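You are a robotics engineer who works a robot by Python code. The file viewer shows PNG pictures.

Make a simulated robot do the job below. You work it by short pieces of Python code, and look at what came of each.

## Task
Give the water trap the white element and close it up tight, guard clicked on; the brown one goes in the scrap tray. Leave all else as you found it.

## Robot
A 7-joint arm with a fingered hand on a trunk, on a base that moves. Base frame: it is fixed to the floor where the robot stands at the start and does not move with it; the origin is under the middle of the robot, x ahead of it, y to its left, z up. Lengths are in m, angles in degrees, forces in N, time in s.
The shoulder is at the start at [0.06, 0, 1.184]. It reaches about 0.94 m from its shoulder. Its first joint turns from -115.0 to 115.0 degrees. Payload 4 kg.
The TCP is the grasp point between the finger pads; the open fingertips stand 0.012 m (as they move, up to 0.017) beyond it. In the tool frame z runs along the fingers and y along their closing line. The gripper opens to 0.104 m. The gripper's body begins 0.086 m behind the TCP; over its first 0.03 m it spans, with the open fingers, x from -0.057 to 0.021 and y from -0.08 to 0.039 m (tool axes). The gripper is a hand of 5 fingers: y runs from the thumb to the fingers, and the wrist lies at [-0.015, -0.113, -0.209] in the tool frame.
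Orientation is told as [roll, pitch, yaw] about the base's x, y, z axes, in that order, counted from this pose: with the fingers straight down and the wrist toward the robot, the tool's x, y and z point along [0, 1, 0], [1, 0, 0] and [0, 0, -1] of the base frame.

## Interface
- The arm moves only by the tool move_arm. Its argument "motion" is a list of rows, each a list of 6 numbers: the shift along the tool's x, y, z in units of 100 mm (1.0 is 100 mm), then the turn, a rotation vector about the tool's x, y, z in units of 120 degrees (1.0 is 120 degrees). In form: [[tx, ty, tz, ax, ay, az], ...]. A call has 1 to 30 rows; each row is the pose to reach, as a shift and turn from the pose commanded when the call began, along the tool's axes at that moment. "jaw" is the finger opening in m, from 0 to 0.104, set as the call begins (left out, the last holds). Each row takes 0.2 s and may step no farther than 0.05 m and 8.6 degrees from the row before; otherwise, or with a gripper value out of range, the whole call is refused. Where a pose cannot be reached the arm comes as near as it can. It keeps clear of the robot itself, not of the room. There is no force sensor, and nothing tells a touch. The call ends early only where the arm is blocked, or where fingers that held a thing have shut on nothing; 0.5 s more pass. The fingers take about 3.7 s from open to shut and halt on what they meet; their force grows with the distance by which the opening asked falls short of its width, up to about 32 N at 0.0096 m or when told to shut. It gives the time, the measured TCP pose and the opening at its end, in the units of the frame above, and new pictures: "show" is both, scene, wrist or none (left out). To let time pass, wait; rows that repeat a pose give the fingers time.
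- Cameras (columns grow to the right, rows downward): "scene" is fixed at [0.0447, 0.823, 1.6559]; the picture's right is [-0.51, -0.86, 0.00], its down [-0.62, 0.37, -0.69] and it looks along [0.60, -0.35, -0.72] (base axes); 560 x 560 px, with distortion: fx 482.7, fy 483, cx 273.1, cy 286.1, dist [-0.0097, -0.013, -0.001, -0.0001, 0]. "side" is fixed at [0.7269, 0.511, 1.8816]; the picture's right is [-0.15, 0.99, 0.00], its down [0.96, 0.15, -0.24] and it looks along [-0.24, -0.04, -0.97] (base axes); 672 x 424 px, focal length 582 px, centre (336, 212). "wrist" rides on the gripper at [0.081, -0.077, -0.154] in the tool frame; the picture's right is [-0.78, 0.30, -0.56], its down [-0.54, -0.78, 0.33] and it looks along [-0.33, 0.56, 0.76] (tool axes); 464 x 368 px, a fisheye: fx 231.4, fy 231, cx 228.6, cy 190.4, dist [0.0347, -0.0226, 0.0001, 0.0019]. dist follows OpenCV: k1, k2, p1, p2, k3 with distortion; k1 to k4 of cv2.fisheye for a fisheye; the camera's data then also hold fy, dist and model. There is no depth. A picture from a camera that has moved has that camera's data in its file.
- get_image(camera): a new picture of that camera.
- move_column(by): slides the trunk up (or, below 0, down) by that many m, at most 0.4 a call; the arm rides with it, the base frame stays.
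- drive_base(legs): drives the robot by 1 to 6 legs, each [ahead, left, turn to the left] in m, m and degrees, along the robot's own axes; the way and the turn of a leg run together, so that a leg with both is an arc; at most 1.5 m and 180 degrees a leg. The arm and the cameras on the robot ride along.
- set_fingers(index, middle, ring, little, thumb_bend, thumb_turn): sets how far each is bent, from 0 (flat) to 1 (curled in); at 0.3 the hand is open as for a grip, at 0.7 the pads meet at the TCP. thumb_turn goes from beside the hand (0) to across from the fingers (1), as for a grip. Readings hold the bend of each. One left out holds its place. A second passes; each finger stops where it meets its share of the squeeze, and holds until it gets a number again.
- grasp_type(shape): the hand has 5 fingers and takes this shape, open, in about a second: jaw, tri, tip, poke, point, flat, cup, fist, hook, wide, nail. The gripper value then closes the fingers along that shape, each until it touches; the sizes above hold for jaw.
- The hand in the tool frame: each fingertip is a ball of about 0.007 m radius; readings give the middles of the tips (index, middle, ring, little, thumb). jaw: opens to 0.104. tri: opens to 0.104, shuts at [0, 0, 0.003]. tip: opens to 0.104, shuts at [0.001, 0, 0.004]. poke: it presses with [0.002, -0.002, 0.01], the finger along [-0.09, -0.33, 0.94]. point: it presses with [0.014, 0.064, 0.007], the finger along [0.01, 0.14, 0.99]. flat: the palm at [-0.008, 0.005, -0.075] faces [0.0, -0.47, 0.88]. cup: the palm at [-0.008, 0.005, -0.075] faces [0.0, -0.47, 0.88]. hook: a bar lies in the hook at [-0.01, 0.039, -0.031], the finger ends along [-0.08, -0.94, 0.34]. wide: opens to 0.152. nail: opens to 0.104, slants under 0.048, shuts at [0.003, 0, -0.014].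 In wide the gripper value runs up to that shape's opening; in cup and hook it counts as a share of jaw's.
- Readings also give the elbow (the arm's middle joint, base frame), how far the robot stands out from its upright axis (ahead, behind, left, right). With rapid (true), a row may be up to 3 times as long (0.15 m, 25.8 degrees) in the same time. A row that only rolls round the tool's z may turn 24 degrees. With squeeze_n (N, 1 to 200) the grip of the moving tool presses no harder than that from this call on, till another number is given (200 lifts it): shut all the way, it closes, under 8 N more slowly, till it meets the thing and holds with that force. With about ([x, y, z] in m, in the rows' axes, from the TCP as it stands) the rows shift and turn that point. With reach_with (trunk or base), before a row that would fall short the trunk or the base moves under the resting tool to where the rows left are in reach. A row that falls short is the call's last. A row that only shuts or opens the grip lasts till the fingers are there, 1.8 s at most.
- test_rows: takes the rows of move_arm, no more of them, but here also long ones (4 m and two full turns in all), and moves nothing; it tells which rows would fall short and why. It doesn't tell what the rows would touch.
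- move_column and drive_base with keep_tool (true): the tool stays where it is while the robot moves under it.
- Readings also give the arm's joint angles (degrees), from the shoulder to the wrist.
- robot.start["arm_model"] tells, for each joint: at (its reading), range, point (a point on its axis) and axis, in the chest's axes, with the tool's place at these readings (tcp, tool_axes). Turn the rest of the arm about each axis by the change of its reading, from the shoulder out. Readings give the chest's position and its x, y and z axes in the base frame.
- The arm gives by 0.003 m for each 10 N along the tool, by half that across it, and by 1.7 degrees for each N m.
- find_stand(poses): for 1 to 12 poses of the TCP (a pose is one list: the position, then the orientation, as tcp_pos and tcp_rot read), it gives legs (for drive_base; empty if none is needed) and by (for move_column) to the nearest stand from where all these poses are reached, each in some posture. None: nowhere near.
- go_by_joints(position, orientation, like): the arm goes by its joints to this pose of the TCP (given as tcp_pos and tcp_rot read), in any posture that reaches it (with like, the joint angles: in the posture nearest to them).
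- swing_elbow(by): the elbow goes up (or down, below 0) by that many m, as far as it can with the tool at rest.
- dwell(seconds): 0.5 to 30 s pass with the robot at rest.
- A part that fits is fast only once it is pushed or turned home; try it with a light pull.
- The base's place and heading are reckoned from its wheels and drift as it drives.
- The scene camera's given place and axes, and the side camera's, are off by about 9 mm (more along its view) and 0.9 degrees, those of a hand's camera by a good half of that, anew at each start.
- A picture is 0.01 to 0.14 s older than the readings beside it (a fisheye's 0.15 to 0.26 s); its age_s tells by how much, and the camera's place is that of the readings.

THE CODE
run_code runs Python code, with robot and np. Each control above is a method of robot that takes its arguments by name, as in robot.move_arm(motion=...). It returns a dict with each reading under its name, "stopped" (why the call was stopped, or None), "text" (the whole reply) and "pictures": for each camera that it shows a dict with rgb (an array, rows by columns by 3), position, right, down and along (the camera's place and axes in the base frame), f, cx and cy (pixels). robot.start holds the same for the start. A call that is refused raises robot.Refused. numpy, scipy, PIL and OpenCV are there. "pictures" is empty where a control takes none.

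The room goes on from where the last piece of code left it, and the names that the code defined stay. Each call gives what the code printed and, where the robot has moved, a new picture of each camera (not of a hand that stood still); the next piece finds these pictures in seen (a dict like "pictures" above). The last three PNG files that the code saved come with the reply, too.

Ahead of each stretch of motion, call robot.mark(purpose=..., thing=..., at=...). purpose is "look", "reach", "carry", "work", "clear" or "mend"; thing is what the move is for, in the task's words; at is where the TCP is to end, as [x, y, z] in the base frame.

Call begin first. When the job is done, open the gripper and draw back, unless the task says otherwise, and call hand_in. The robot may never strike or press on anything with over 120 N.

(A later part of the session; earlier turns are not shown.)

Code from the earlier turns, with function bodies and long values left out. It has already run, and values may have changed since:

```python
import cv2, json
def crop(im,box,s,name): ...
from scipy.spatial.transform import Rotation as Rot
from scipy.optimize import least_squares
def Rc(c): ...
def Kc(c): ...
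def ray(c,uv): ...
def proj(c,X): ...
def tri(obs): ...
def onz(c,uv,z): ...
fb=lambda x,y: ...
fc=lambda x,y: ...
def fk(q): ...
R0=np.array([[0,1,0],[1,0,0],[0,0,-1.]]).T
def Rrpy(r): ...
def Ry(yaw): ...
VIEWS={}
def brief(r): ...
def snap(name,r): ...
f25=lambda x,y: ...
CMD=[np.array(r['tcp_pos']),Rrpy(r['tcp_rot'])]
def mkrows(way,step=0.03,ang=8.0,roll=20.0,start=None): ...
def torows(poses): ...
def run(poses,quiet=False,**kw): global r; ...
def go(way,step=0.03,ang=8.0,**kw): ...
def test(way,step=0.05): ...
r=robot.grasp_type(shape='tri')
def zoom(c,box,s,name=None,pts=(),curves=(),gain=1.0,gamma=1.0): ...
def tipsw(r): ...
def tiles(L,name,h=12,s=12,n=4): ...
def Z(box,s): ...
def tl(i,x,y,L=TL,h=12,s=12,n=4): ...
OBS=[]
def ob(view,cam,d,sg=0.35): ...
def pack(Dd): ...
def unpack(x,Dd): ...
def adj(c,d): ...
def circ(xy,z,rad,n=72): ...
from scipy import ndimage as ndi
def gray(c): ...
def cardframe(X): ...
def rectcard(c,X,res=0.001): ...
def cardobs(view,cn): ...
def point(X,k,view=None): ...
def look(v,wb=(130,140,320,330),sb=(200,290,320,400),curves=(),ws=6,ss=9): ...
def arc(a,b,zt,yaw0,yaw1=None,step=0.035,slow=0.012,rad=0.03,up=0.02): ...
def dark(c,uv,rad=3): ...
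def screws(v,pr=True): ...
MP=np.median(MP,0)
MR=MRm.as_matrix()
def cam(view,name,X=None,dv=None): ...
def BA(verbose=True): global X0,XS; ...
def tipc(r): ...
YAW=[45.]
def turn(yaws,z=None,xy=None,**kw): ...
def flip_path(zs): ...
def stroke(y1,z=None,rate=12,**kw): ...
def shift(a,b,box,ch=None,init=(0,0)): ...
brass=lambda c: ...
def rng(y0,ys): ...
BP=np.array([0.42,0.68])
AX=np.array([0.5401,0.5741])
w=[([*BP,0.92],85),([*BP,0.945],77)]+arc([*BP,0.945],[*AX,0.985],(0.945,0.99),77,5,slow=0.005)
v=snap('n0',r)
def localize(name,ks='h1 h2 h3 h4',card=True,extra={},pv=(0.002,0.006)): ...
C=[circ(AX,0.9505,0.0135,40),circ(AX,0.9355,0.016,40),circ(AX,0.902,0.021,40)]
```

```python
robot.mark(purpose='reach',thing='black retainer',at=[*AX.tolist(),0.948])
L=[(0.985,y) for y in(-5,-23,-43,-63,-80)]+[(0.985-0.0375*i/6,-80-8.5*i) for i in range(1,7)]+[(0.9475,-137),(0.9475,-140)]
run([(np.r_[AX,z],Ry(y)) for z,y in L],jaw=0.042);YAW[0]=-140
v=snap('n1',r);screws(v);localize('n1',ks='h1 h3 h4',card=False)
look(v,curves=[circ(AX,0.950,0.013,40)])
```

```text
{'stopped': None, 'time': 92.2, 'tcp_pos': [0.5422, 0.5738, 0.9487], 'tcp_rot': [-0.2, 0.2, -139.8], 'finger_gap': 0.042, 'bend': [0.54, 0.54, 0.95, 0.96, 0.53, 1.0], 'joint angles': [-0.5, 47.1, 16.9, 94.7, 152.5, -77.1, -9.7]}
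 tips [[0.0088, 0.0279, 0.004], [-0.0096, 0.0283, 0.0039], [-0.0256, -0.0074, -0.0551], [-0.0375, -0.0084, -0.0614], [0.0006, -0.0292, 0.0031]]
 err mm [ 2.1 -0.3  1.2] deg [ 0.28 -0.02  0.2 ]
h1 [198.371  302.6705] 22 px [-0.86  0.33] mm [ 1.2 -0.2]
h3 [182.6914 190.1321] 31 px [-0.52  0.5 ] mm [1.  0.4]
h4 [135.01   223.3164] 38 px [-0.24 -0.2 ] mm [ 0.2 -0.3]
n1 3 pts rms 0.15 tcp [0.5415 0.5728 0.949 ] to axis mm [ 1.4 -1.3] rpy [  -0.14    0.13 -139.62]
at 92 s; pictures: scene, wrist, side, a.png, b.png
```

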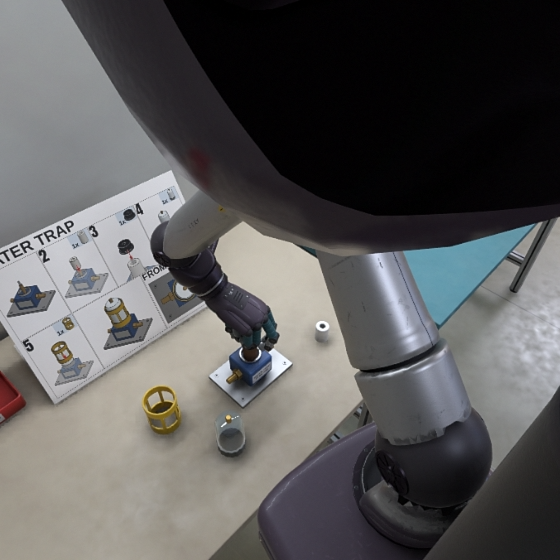

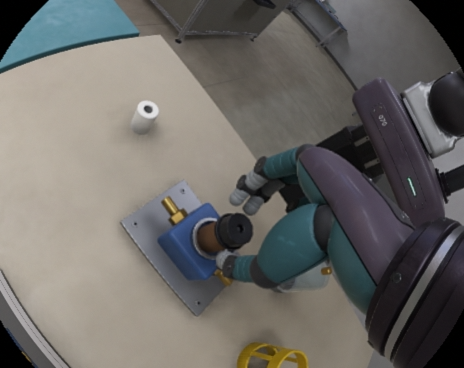

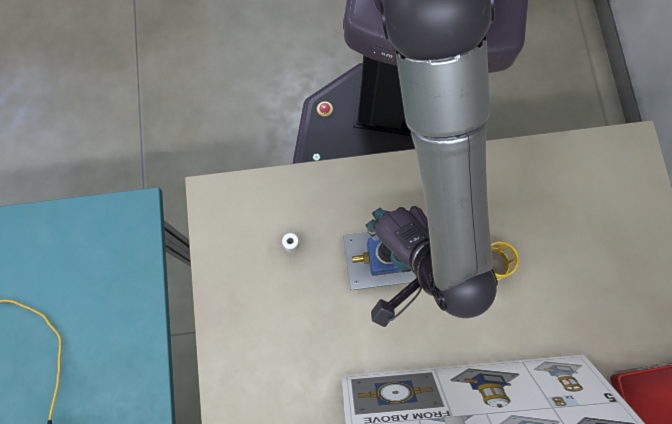

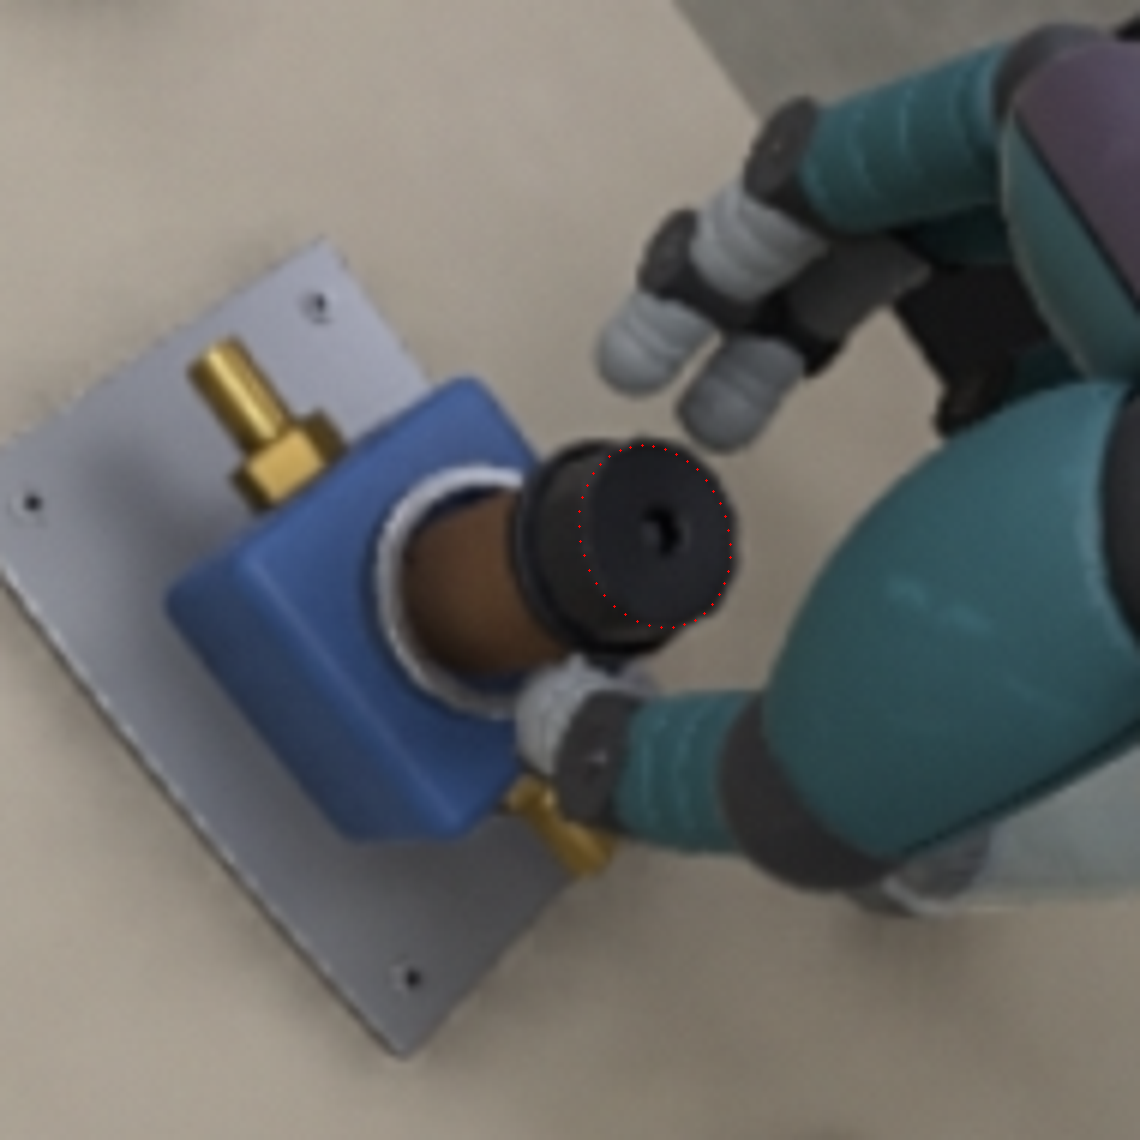

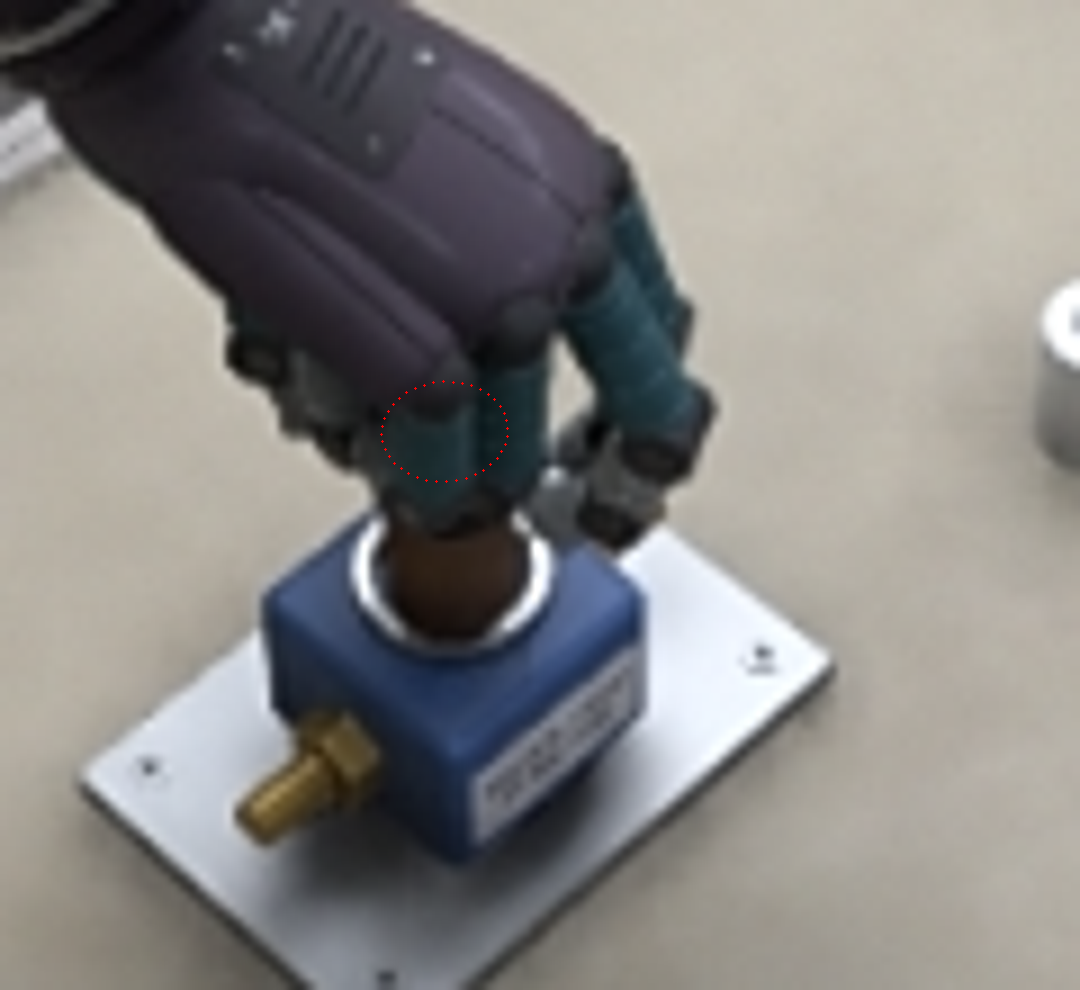

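```python
CMD[0]=CMD[0]+np.array([0.001,-0.0006,0.0006])
run([(np.r_[AX,0.948],CMD[1])]*6,jaw=0.0,squeeze_n=20);print(tipc(r))
snap('n2',r);localize('n2',ks='h1 h3 h4',card=False)
robot.mark(purpose='work',thing='black retainer',at=[*AX.tolist(),0.950])
stroke(45,z=0.950)
v=snap('n3',r);localize('n3',ks='h1 h2 h3')
look(v,curves=[circ(AX,0.9505,0.013,40)])
zoom(VIEWS['n2']['wrist'],(130,140,320,330),6,'c.png')
```

```text
{'stopped': None, 'time': 94.0, 'tcp_pos': [0.5398, 0.5744, 0.9488], 'tcp_rot': [-0.2, 0.0, -139.9], 'finger_gap': 0.0213, 'bend': [0.63, 0.62, 0.99, 1.0, 0.61, 1.0], 'joint angles': [1.0, 47.5, 19.1, 94.7, 151.2, -77.9, -8.4]}
 tips [[0.0089, 0.0161, 0.0036], [-0.0094, 0.0171, 0.0045], [-0.0254, -0.0069, -0.0608], [-0.0353, -0.008, -0.0661], [0.0006, -0.0191, 0.0034]]
 err mm [-0.3  0.3  0.8] deg [0.15 0.13 0.1 ]
(array([-1.2, -0.1]), np.float64(19.1), array([0.5391, 0.5754, 0.9488]))
n2 3 pts rms 0.11 tcp [0.5405 0.5736 0.9488] to axis mm [ 0.4 -0.5] rpy [  -0.26   -0.22 -139.91]
{'stopped': None, 'time': 98.2, 'tcp_pos': [0.5388, 0.5746, 0.9487], 'tcp_rot': [0.0, -0.3, 45.3], 'finger_gap': 0.0187, 'bend': [0.63, 0.62, 1.0, 1.0, 0.61, 1.0], 'joint angles': [58.0, 47.6, 53.3, 124.7, -22.0, 6.1, -46.0]}
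 tips [[0.0089, 0.0161, 0.0036], [-0.009, 0.0174, 0.0039], [-0.0247, -0.0047, -0.0643], [-0.0366, -0.0049, -0.0714], [-0.0006, -0.0179, 0.0018]]
 err mm [-1.3  0.5 -1.3] deg [ 0.21 -0.21  0.3 ]
 tipc (array([-1.2,  0.6]), np.float64(18.5), array([0.5401, 0.5742, 0.9487]))
n3 24 pts rms 0.07 tcp [0.539  0.5751 0.9493] to axis mm [-1.1  1. ] rpy [-0.19 -0.04 44.99]
at 98 s; pictures: scene, wrist, side, a.png, b.png, c.png
```

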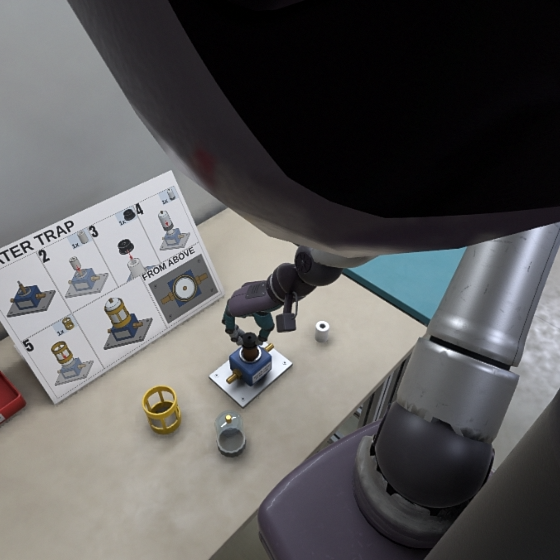

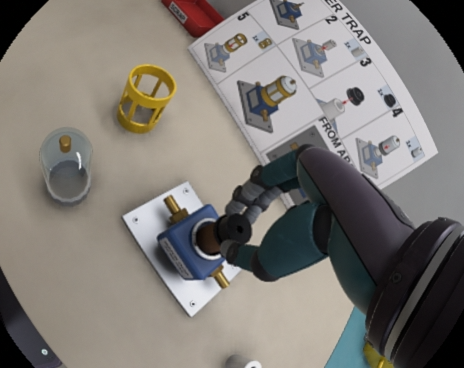

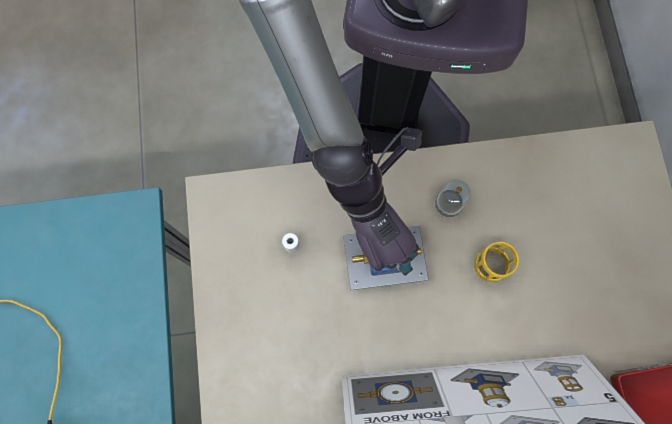

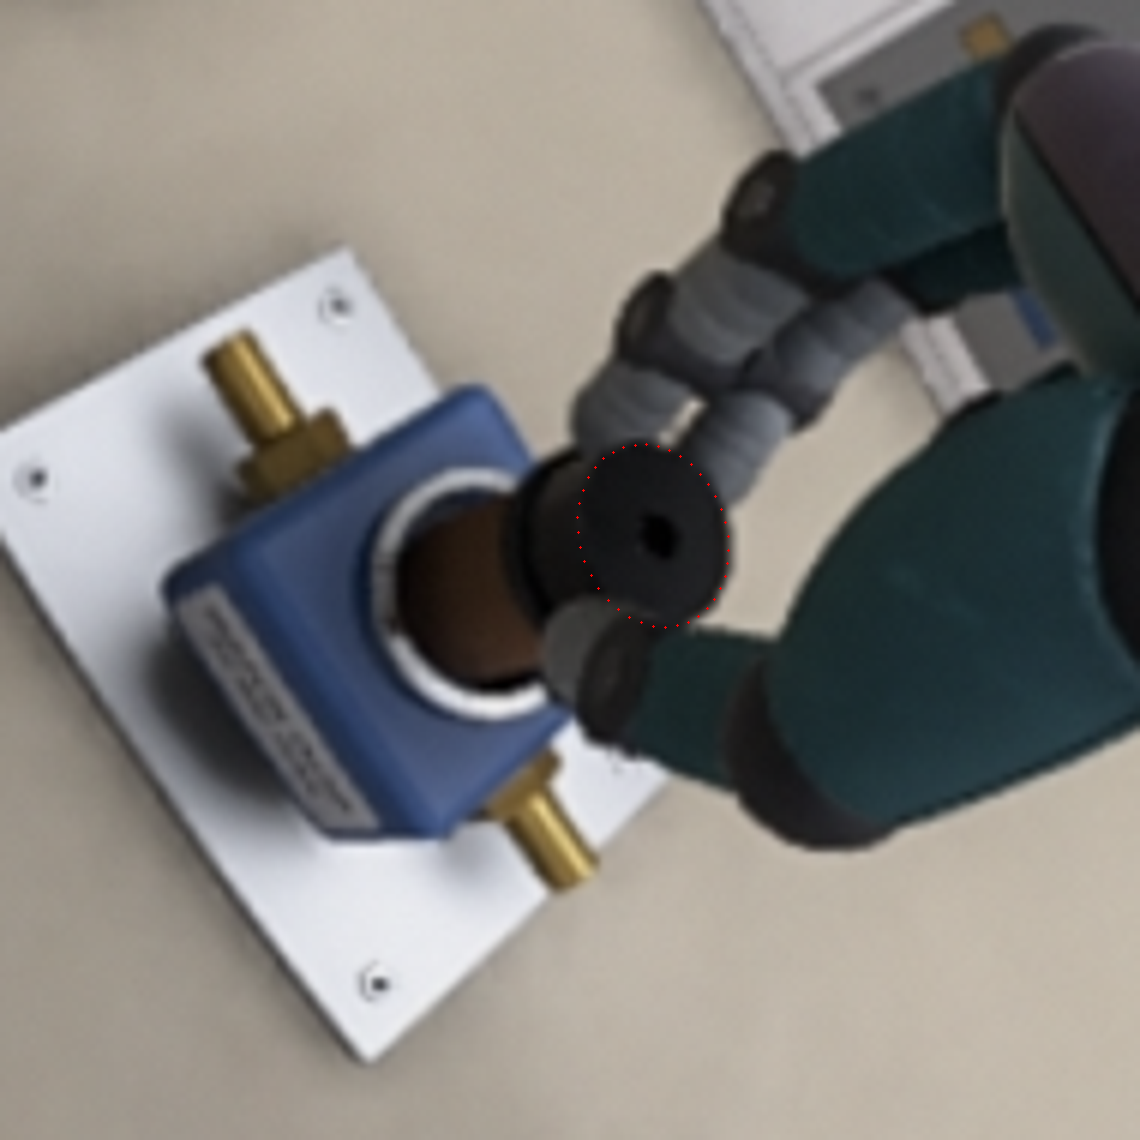

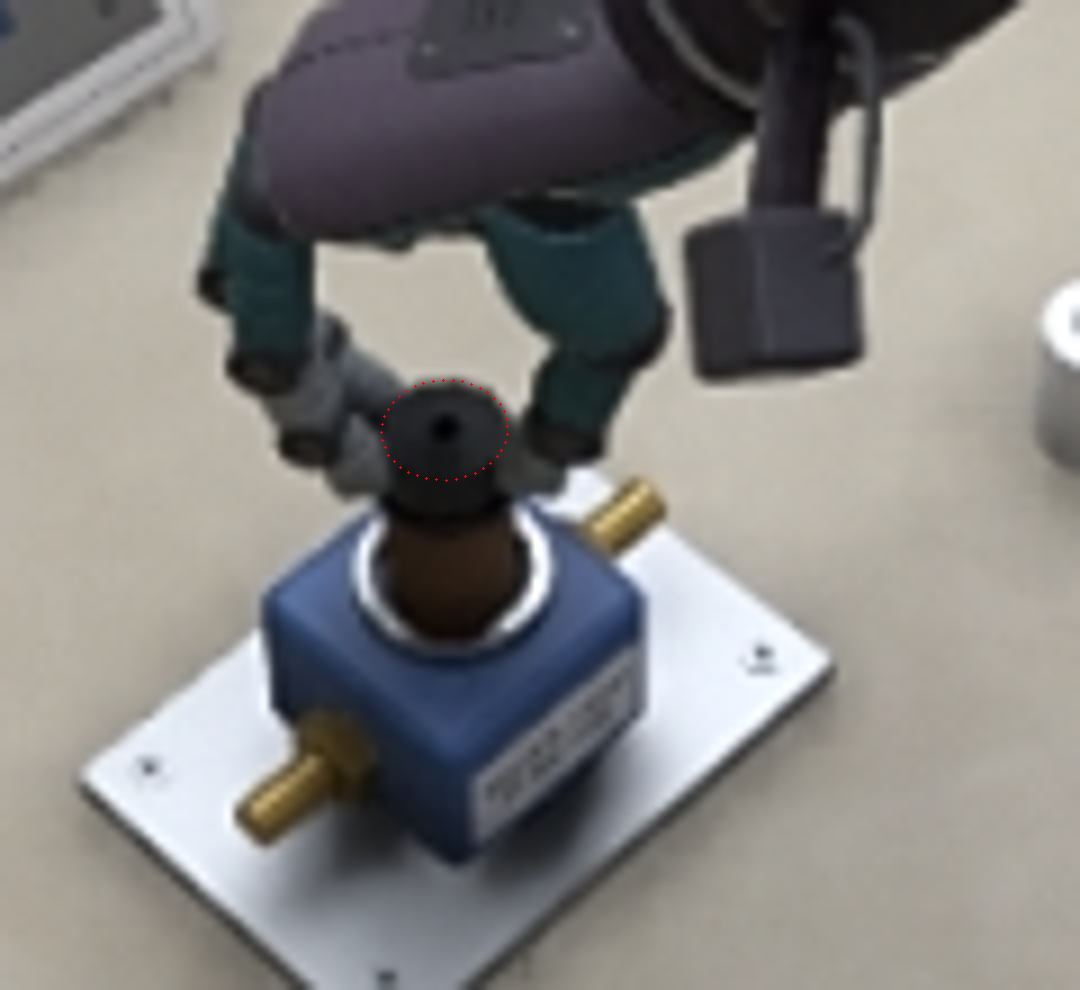

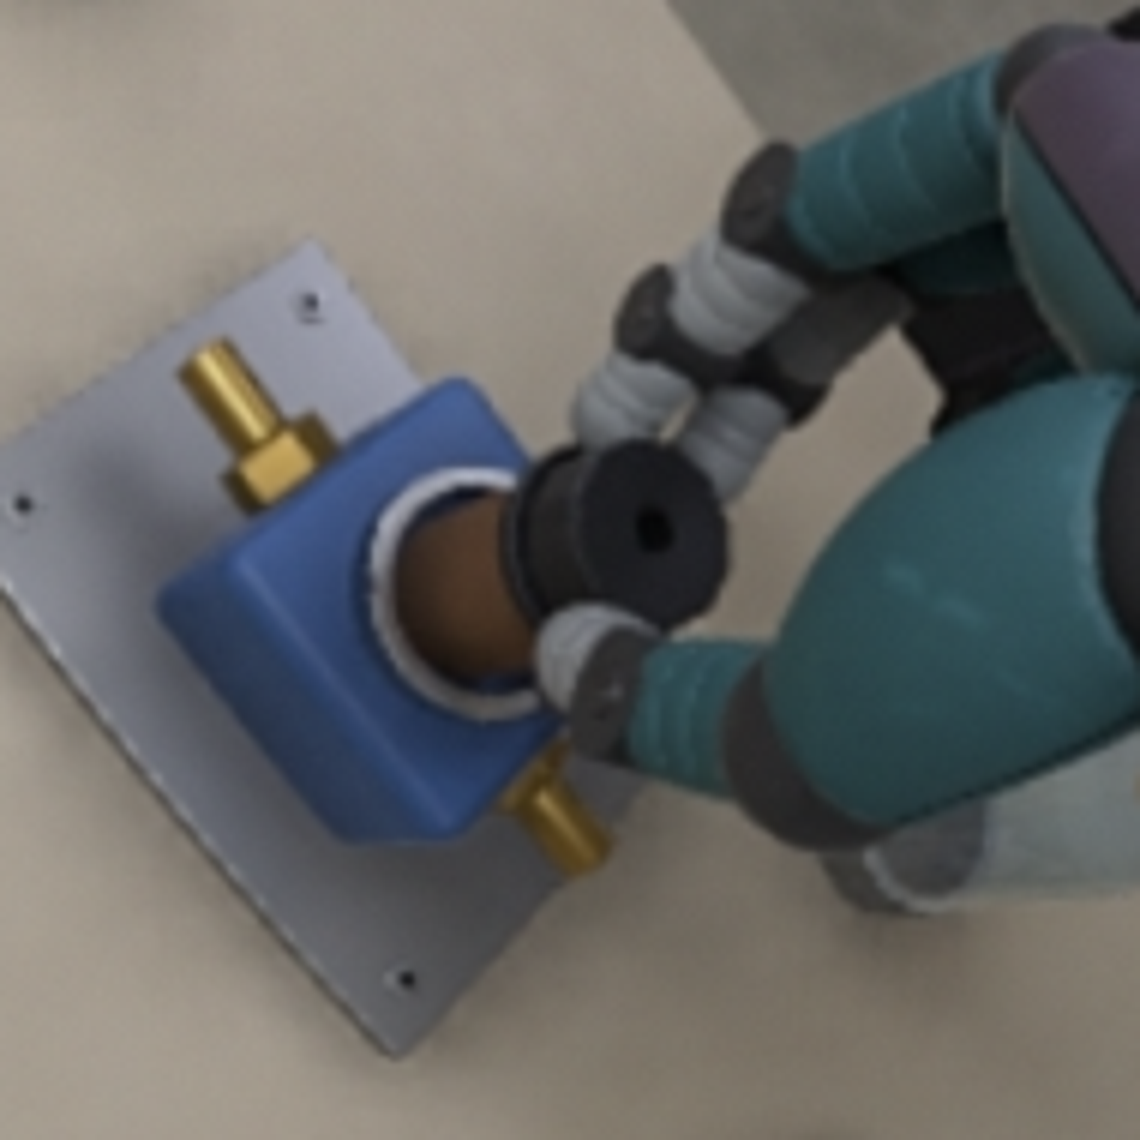

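```python
robot.mark(purpose='work',thing='black retainer',at=[*AX.tolist(),0.952])
stroke(195,z=0.953);v=snap('n4',r)
def regrip(thing,z,y,jaw,sq):
    robot.mark(purpose='reach',thing=thing+' (new grip for the next stroke)',at=[*AX.tolist(),z])
    run([(np.r_[AX,z],CMD[1])]*3,jaw=jaw,quiet=True)
    stroke(y,rate=20,quiet=True)
    assert r['stopped'] is None and np.linalg.norm(r['e'])<0.0035 and np.linalg.norm(r['er'])<1.5,(r['e'],r['er'])
    run([(CMD[0],CMD[1])],jaw=0.0,squeeze_n=sq)
if r['e'][2]<-0.0022:
    regrip('black retainer',0.949,-140,0.044,16);snap('n5',r);localize('n5',ks='h1 h3 h4',card=False)
    robot.mark(purpose='work',thing='black retainer',at=[*AX.tolist(),0.953])
    stroke(45,z=0.953);v=snap('n6',r);localize('n6',ks='h1 h2 h3')
    print(shift(VIEWS['n3']['scene'],v['scene'],(245,329,254,341)))
look(v,curves=[circ(AX,0.9505,0.013,40)])
```

```text
{'stopped': None, 'time': 101.8, 'tcp_pos': [0.5386, 0.5741, 0.9506], 'tcp_rot': [-0.1, -0.2, -165.1], 'finger_gap': 0.018, 'bend': [0.63, 0.62, 1.0, 1.0, 0.62, 1.0], 'joint angles': [33.7, 74.0, 69.1, 90.0, -52.5, 101.1, -147.2]}
 tips [[0.009, 0.015, 0.0042], [-0.0076, 0.0186, 0.004], [-0.0247, -0.0047, -0.0643], [-0.0366, -0.0049, -0.0714], [-0.0003, -0.0183, 0.0034]]
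 err mm [-1.5  0.  -2.4] deg [ 0.05  0.22 -0.1 ]
 tipc (array([-2.9,  0.4]), np.float64(18.8), array([0.5375, 0.5768, 0.9506]))
 tipc (array([-1.7, -0.1]), np.float64(30.2), array([0.5377, 0.5748, 0.9495]))
{'stopped': None, 'time': 109.6, 'tcp_pos': [0.5387, 0.5729, 0.95], 'tcp_rot': [0.3, -0.1, -140.0], 'finger_gap': 0.0187, 'bend': [0.63, 0.62, 0.98, 0.99, 0.61, 1.0], 'joint angles': [-1.2, 46.7, 16.2, 94.8, 152.8, -77.3, -9.6]}
 tips [[0.0093, 0.0147, 0.0051], [-0.0091, 0.0176, 0.0041], [-0.0251, -0.0062, -0.06], [-0.0358, -0.0066, -0.0659], [0.0, -0.0185, 0.0031]]
 err mm [-1.4 -1.2  1. ] deg [-0.29 -0.12  0.  ]
n5 3 pts rms 0.1 tcp [0.541  0.5727 0.9496] to axis mm [ 0.9 -1.4] rpy [   0.1    -0.37 -139.86]
{'stopped': None, 'time': 113.6, 'tcp_pos': [0.5385, 0.5746, 0.9521], 'tcp_rot': [-0.2, -0.1, 44.9], 'finger_gap': 0.0185, 'bend': [0.63, 0.61, 1.0, 1.0, 0.62, 1.0], 'joint angles': [58.2, 47.0, 53.5, 125.0, -24.1, 5.8, -43.4]}
 tips [[0.01, 0.017, 0.0042], [-0.0075, 0.0179, 0.005], [-0.0245, -0.005, -0.0662], [-0.0365, -0.0055, -0.0715], [0.0012, -0.018, 0.003]]
 err mm [-1.6  0.5 -0.9] deg [-0.07 -0.21 -0.1 ]
 tipc (array([0.4, 0.8]), np.float64(18.8), array([0.5388, 0.5755, 0.9521]))
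n6 5 pts rms 0.18 tcp [0.5387 0.5748 0.9507] to axis mm [-1.4  0.7] rpy [-0.31 -0.01 42.84]
(array([ 0.0657, -0.3051]), 2.6)
at 114 s; pictures: scene, wrist, side, a.png, b.png
```

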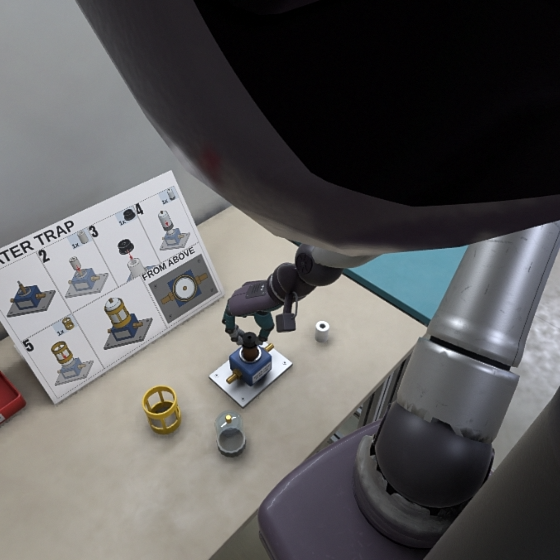

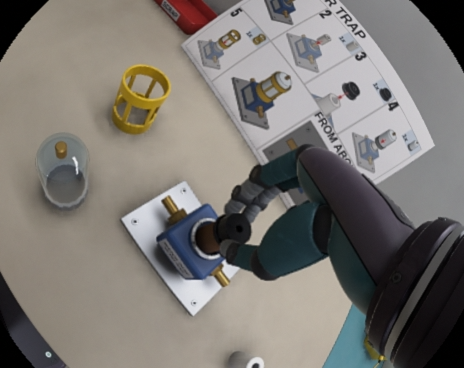

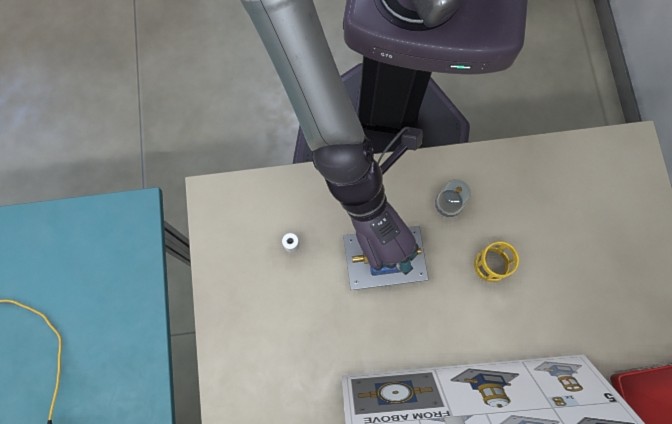

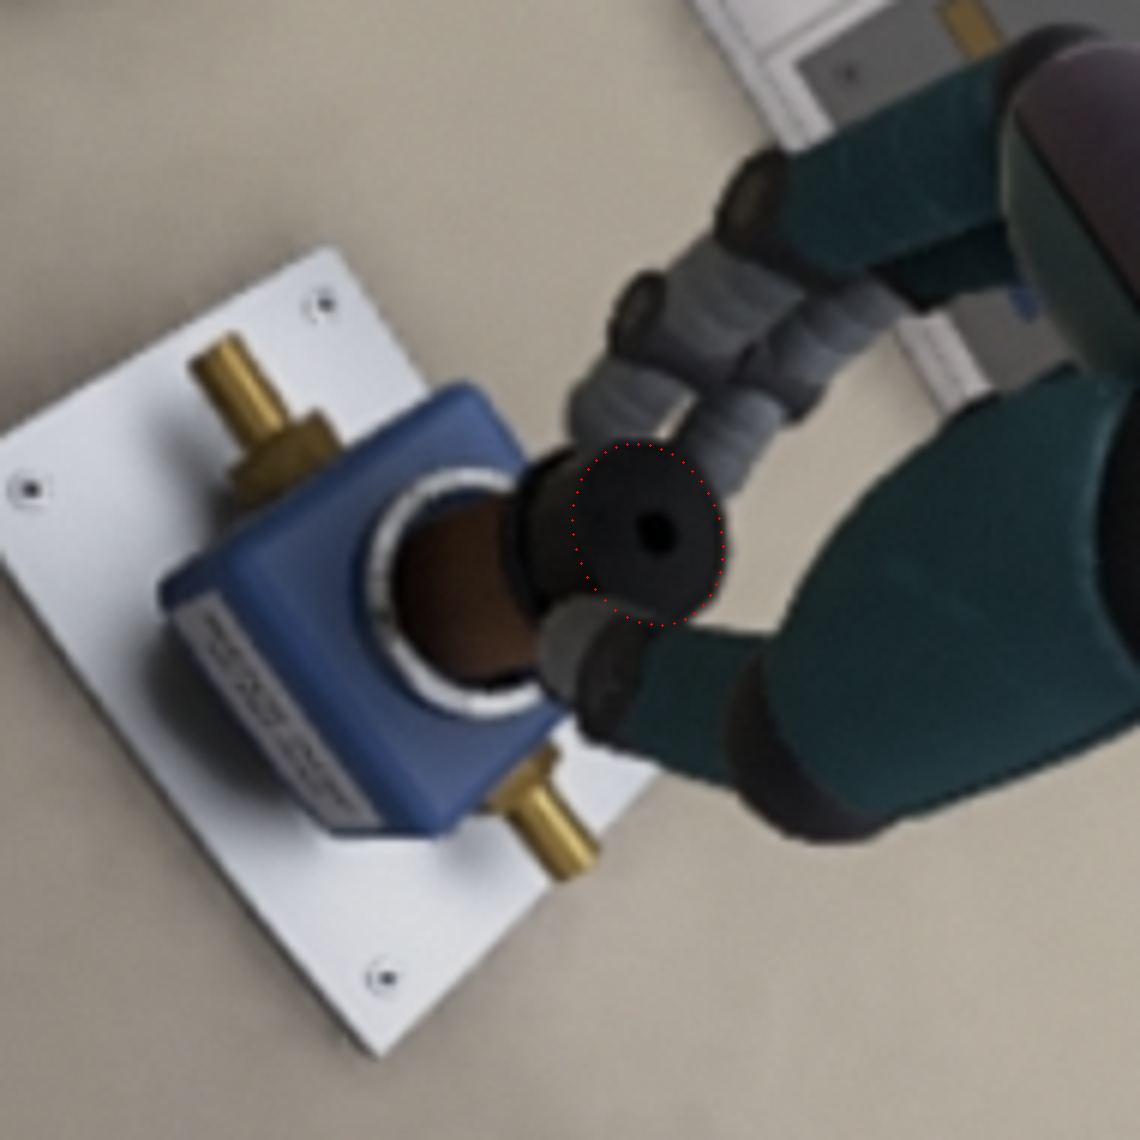

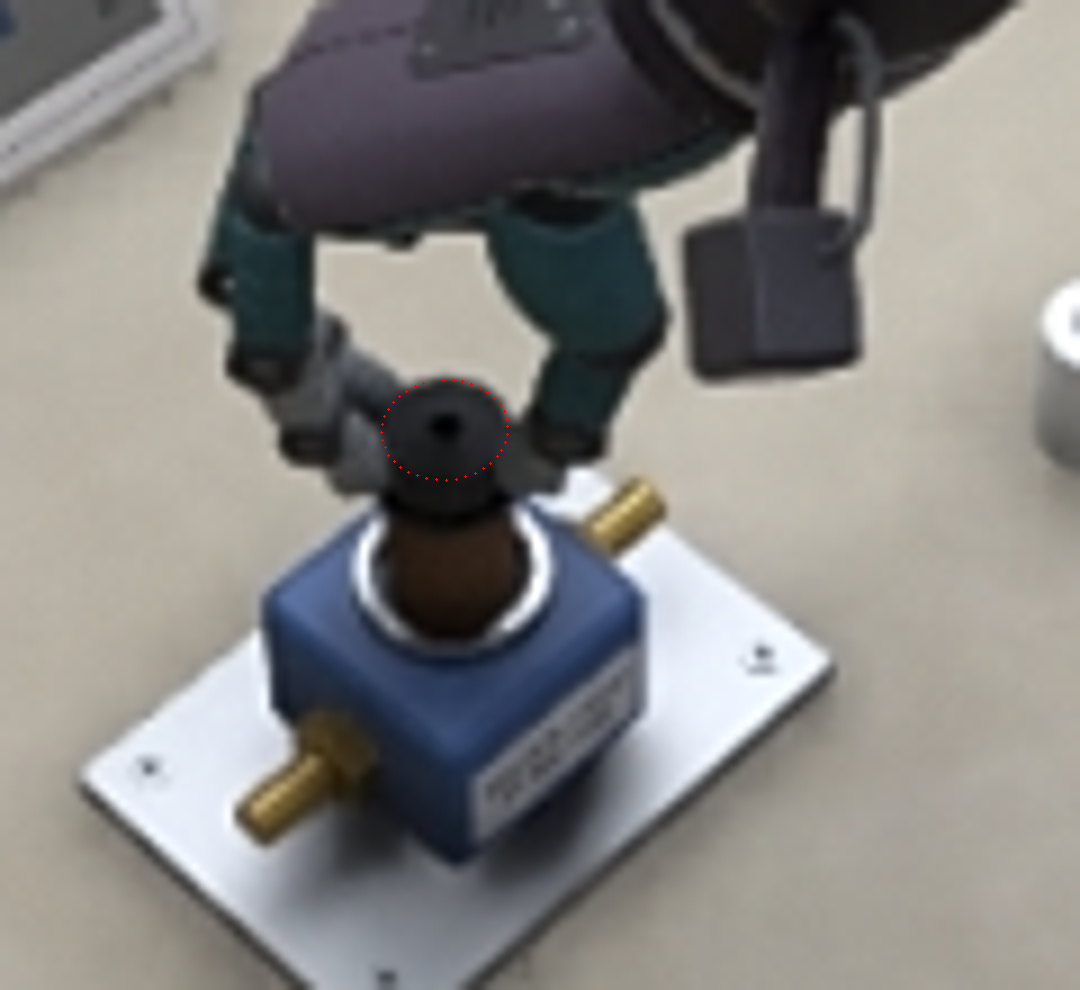

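```python
def hole(c,uv=(239,228),h=9):
    g=np.log(gray(c)+6);g=cv2.GaussianBlur(g,(0,0),4.0)-cv2.GaussianBlur(g,(0,0),2.0);x,y=uv
    w=g[y-h:y+h+1,x-h:x+h+1];j,k=np.unravel_index(w.argmax(),w.shape);j+=y-h;k+=x-h
    dx=0.5*(g[j,k-1]-g[j,k+1])/(g[j,k-1]-2*g[j,k]+g[j,k+1]);dy=0.5*(g[j-1,k]-g[j+1,k])/(g[j-1,k]-2*g[j,k]+g[j+1,k]);return np.array([k+dx,j+dy])
def nutz(n,ks):
    localize(n,ks=ks,card=False);c=cam(VIEWS[n],'wrist');u=hole(c,h=4);zs=np.arange(0.94,0.98,0.0001);d=np.linalg.norm(proj(c,np.c_[np.tile(AX,(len(zs),1)),zs])-u,axis=1)
    print('  nut top',zs[d.argmin()].round(4),'off px',d.min().round(2),u);return zs[d.argmin()]
for n,ks in(('n2','h1 h3 h4'),('n3','h1 h2 h3'),('n4','h1 h3 h4'),('n5','h1 h3 h4'),('n6','h1 h2 h3')):nutz(n,ks)
robot.mark(purpose='work',thing='black retainer',at=[*AX.tolist(),0.9545])
stroke(195,z=0.9545);v=snap('n7',r);TOT=670;zz=nutz('n7','h1 h3 h4')
look(v,curves=[circ(AX,0.9505,0.013,40)])
```

```text
n2 3 pts rms 0.11 tcp [0.5405 0.5736 0.9488] to axis mm [ 0.4 -0.5] rpy [  -0.26   -0.22 -139.91]
  nut top 0.9508 off px 0.44 [238.4336 227.6601]
n3 3 pts rms 0.12 tcp [0.5391 0.5748 0.9493] to axis mm [-1.   0.7] rpy [-0.   -0.13 45.21]
  nut top 0.9514 off px 0.91 [239.5634 229.0293]
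n4 3 pts rms 0.02 tcp [0.5403 0.5729 0.9513] to axis mm [ 0.2 -1.2] rpy [  -0.04   -0.23 -167.21]
  nut top 0.9531 off px 0.4 [238.8619 228.0559]
n5 3 pts rms 0.1 tcp [0.541  0.5727 0.9496] to axis mm [ 0.9 -1.4] rpy [   0.1    -0.37 -139.86]
  nut top 0.9513 off px 0.02 [239.2384 228.893 ]
n6 3 pts rms 0.16 tcp [0.5385 0.5748 0.9512] to axis mm [-1.6  0.7] rpy [-0.33 -0.07 43.13]
  nut top 0.9521 off px 0.25 [238.9683 228.3987]
{'stopped': None, 'time': 117.0, 'tcp_pos': [0.539, 0.5738, 0.9523], 'tcp_rot': [-0.2, 0.0, -165.2], 'finger_gap': 0.0185, 'bend': [0.63, 0.61, 1.0, 1.0, 0.61, 1.0], 'joint angles': [34.1, 74.6, 70.1, 90.1, -53.1, 101.7, -146.7]}
 tips [[0.0076, 0.0149, 0.0037], [-0.0085, 0.0159, 0.005], [-0.0245, -0.005, -0.0662], [-0.0365, -0.0055, -0.0715], [0.0013, -0.0193, 0.0029]]
 err mm [-1.1 -0.3 -2.2] deg [ 0.19  0.05 -0.2 ]
 tipc (array([-1.5, -1.1]), np.float64(18.4), array([0.5397, 0.5755, 0.9523]))
n7 3 pts rms 0.28 tcp [0.5394 0.5724 0.9522] to axis mm [-0.7 -1.7] rpy [  -0.36    0.02 -168.26]
  nut top 0.953 off px 0.45 [238.0666 229.5002]
at 117 s; pictures: scene, wrist, side, a.png, b.png
```

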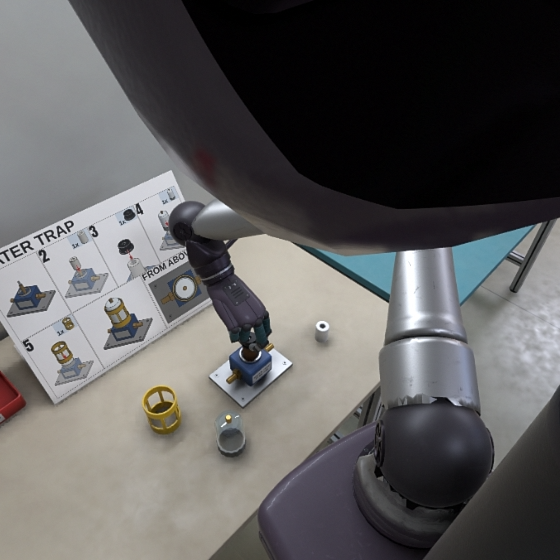

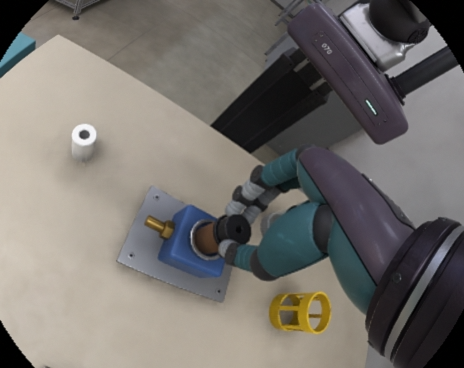

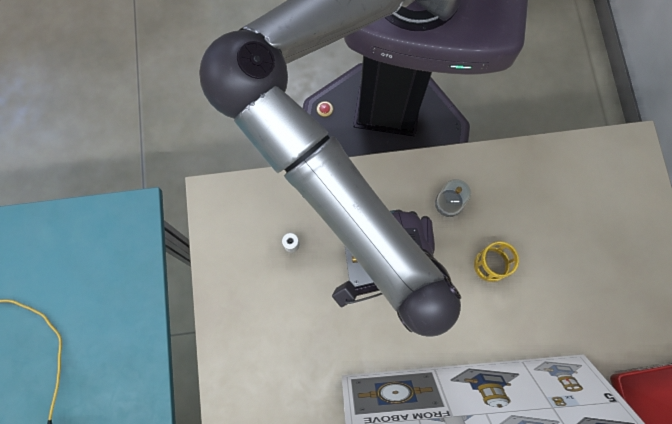

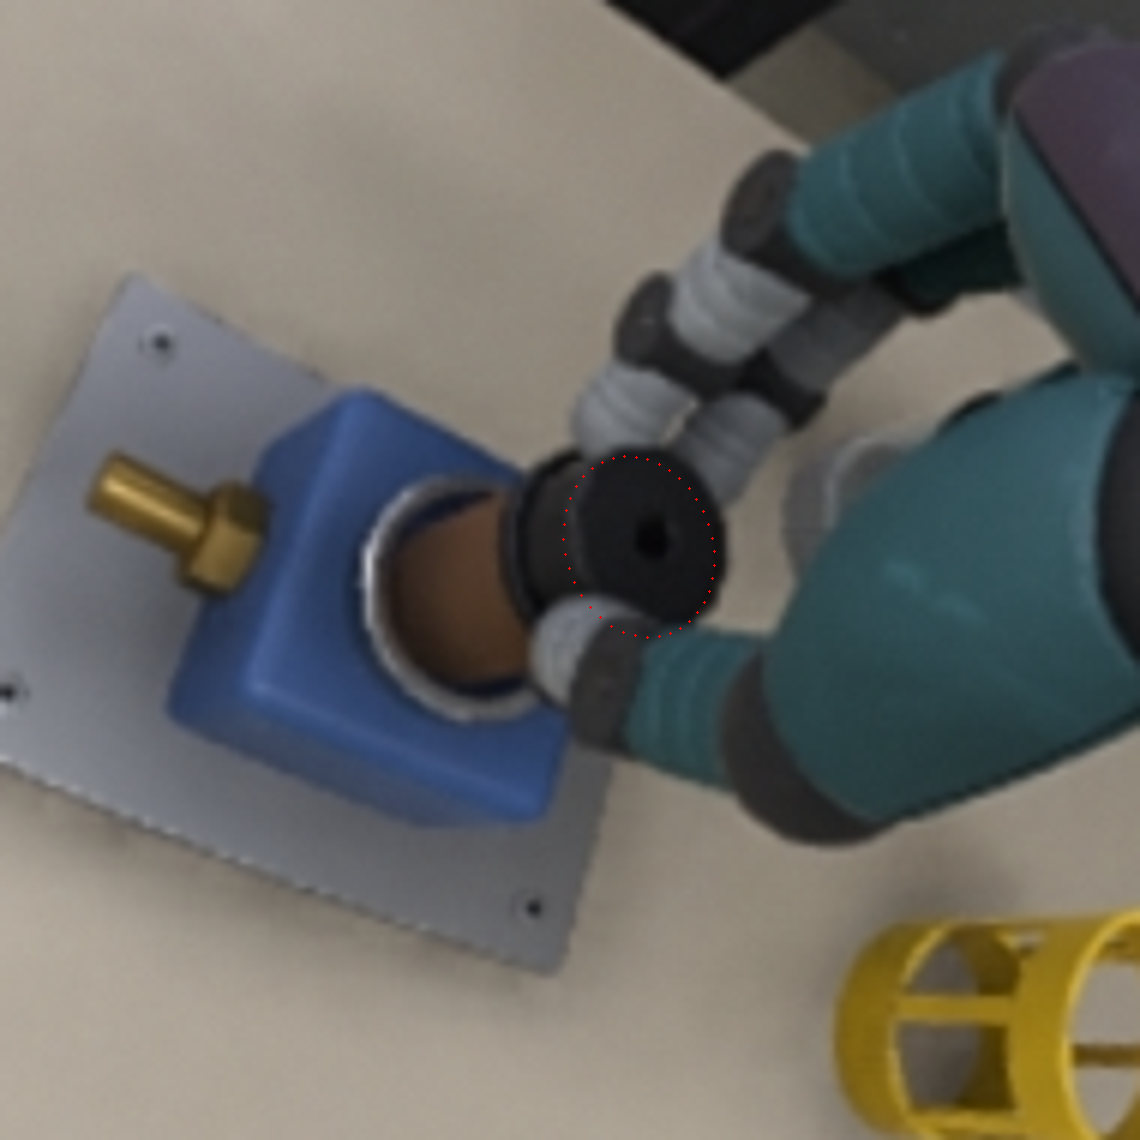

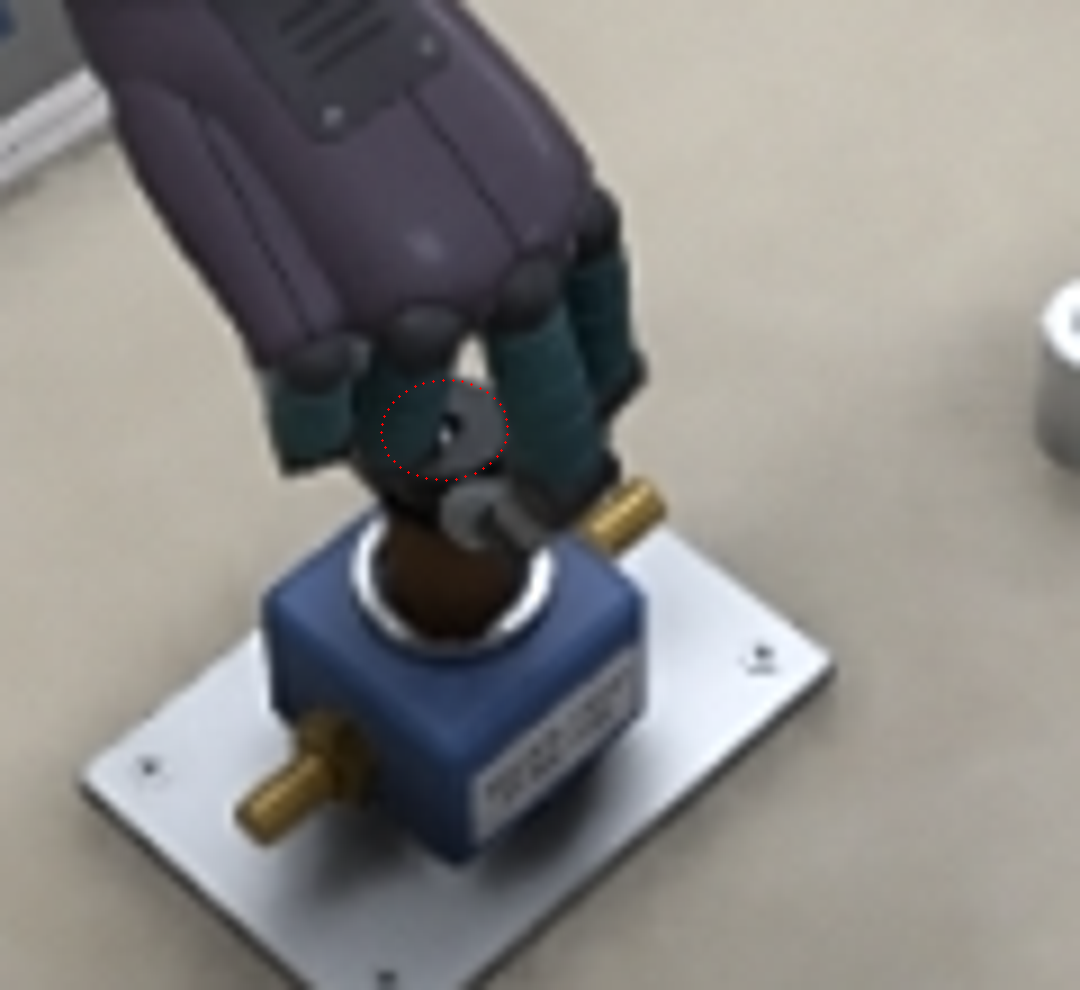

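```python
k=8
def nutstroke():
    global TOT,k,v
    z0=0.9475+TOT/360*0.001
    regrip('black retainer',z0,-140,0.044,16)
    snap('nA%d'%k,r)
    robot.mark(purpose='work',thing='black retainer',at=[*AX.tolist(),z0+0.006])
    stroke(195,z=z0+0.006,rate=12.5);TOT+=335;v=snap('n%d'%k,r);zz=nutz('n%d'%k,'h1 h3 h4');k+=1
    ex=zz-(0.9512+TOT/360*0.001);print('TOT',TOT,'excess mm',ex*1000)
    return ex<0.0017 and r['e'][2]<-0.0015 and r['stopped'] is None and r['finger_gap']>0.015
for i in range(2):
    if not nutstroke():break
look(v,curves=[circ(AX,0.9505,0.013,40)])
```

```text
tipc (array([1.8, 0.2]), np.float64(30.3), array([0.5403, 0.5742, 0.9487]))
{'stopped': None, 'time': 124.5, 'tcp_pos': [0.5398, 0.5746, 0.9497], 'tcp_rot': [0.1, -0.3, -139.9], 'finger_gap': 0.0216, 'bend': [0.62, 0.61, 0.97, 0.98, 0.61, 1.0], 'joint angles': [-2.6, 46.8, 14.4, 94.6, 154.0, -77.1, -10.7]}
 tips [[0.0086, 0.0172, 0.0035], [-0.0087, 0.0178, 0.0043], [-0.0246, -0.0069, -0.059], [-0.0361, -0.0074, -0.065], [0.0001, -0.0188, 0.0027]]
 err mm [-0.3  0.5  0.3] deg [-0.27  0.17  0.1 ]
{'stopped': None, 'time': 130.9, 'tcp_pos': [0.5393, 0.5755, 0.9516], 'tcp_rot': [-0.1, 0.0, -165.2], 'finger_gap': 0.018, 'bend': [0.63, 0.61, 1.0, 1.0, 0.63, 1.0], 'joint angles': [33.9, 74.4, 70.0, 90.1, -52.9, 101.6, -146.7]}
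 tips [[0.0093, 0.0149, 0.0037], [-0.0096, 0.0184, 0.0048], [-0.0252, -0.0049, -0.0655], [-0.0367, -0.0053, -0.0696], [-0.0004, -0.0187, 0.0031]]
 err mm [-0.8  1.4 -3.8] deg [ 0.1   0.03 -0.2 ]
 tipc (array([-3.2,  0.3]), np.float64(19.2), array([0.5382, 0.5785, 0.9516]))
n8 3 pts rms 0.05 tcp [0.5407 0.573  0.9531] to axis mm [ 0.6 -1.1] rpy [  -0.15   -0.05 -167.13]
  nut top 0.9542 off px 0.01 [238.5043 228.2509]
TOT 1005 excess mm 0.20833333333170057
 tipc (array([1.7, 0.4]), np.float64(30.3), array([0.5397, 0.5736, 0.9503]))
{'stopped': None, 'time': 138.6, 'tcp_pos': [0.5404, 0.5736, 0.9516], 'tcp_rot': [-0.1, -0.2, -139.9], 'finger_gap': 0.0187, 'bend': [0.63, 0.62, 0.98, 0.99, 0.62, 1.0], 'joint angles': [-2.2, 46.4, 14.7, 94.8, 153.9, -77.0, -10.7]}
 tips [[0.009, 0.0156, 0.0038], [-0.0093, 0.0164, 0.0055], [-0.0254, -0.0071, -0.06], [-0.0358, -0.0072, -0.066], [-0.0002, -0.0189, 0.0027]]
 err mm [ 0.3 -0.5  1.3] deg [-0.05  0.22  0.1 ]
{'stopped': None, 'time': 145.0, 'tcp_pos': [0.5382, 0.5731, 0.953], 'tcp_rot': [0.0, -0.2, -165.3], 'finger_gap': 0.0182, 'bend': [0.64, 0.61, 1.0, 1.0, 0.62, 1.0], 'joint angles': [34.1, 74.5, 70.2, 90.0, -53.0, 102.1, -146.6]}
 tips [[0.009, 0.0156, 0.0038], [-0.0074, 0.0178, 0.0044], [-0.0264, -0.004, -0.0649], [-0.0367, -0.0051, -0.0711], [-0.0012, -0.0186, 0.0031]]
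 err mm [-1.9 -1.  -3.3] deg [-0.05  0.19 -0.3 ]
 tipc (array([-1.4,  0.1]), np.float64(18.7), array([0.5378, 0.5745, 0.953 ]))
n9 3 pts rms 0.08 tcp [0.5407 0.5725 0.9541] to axis mm [ 0.6 -1.6] rpy [   0.02   -0.26 -167.03]
  nut top 0.9544 off px 0.38 [238.2984 228.4618]
TOT 1340 excess mm -0.522222222223867
at 145 s; pictures: scene, wrist, side, a.png, b.png
```

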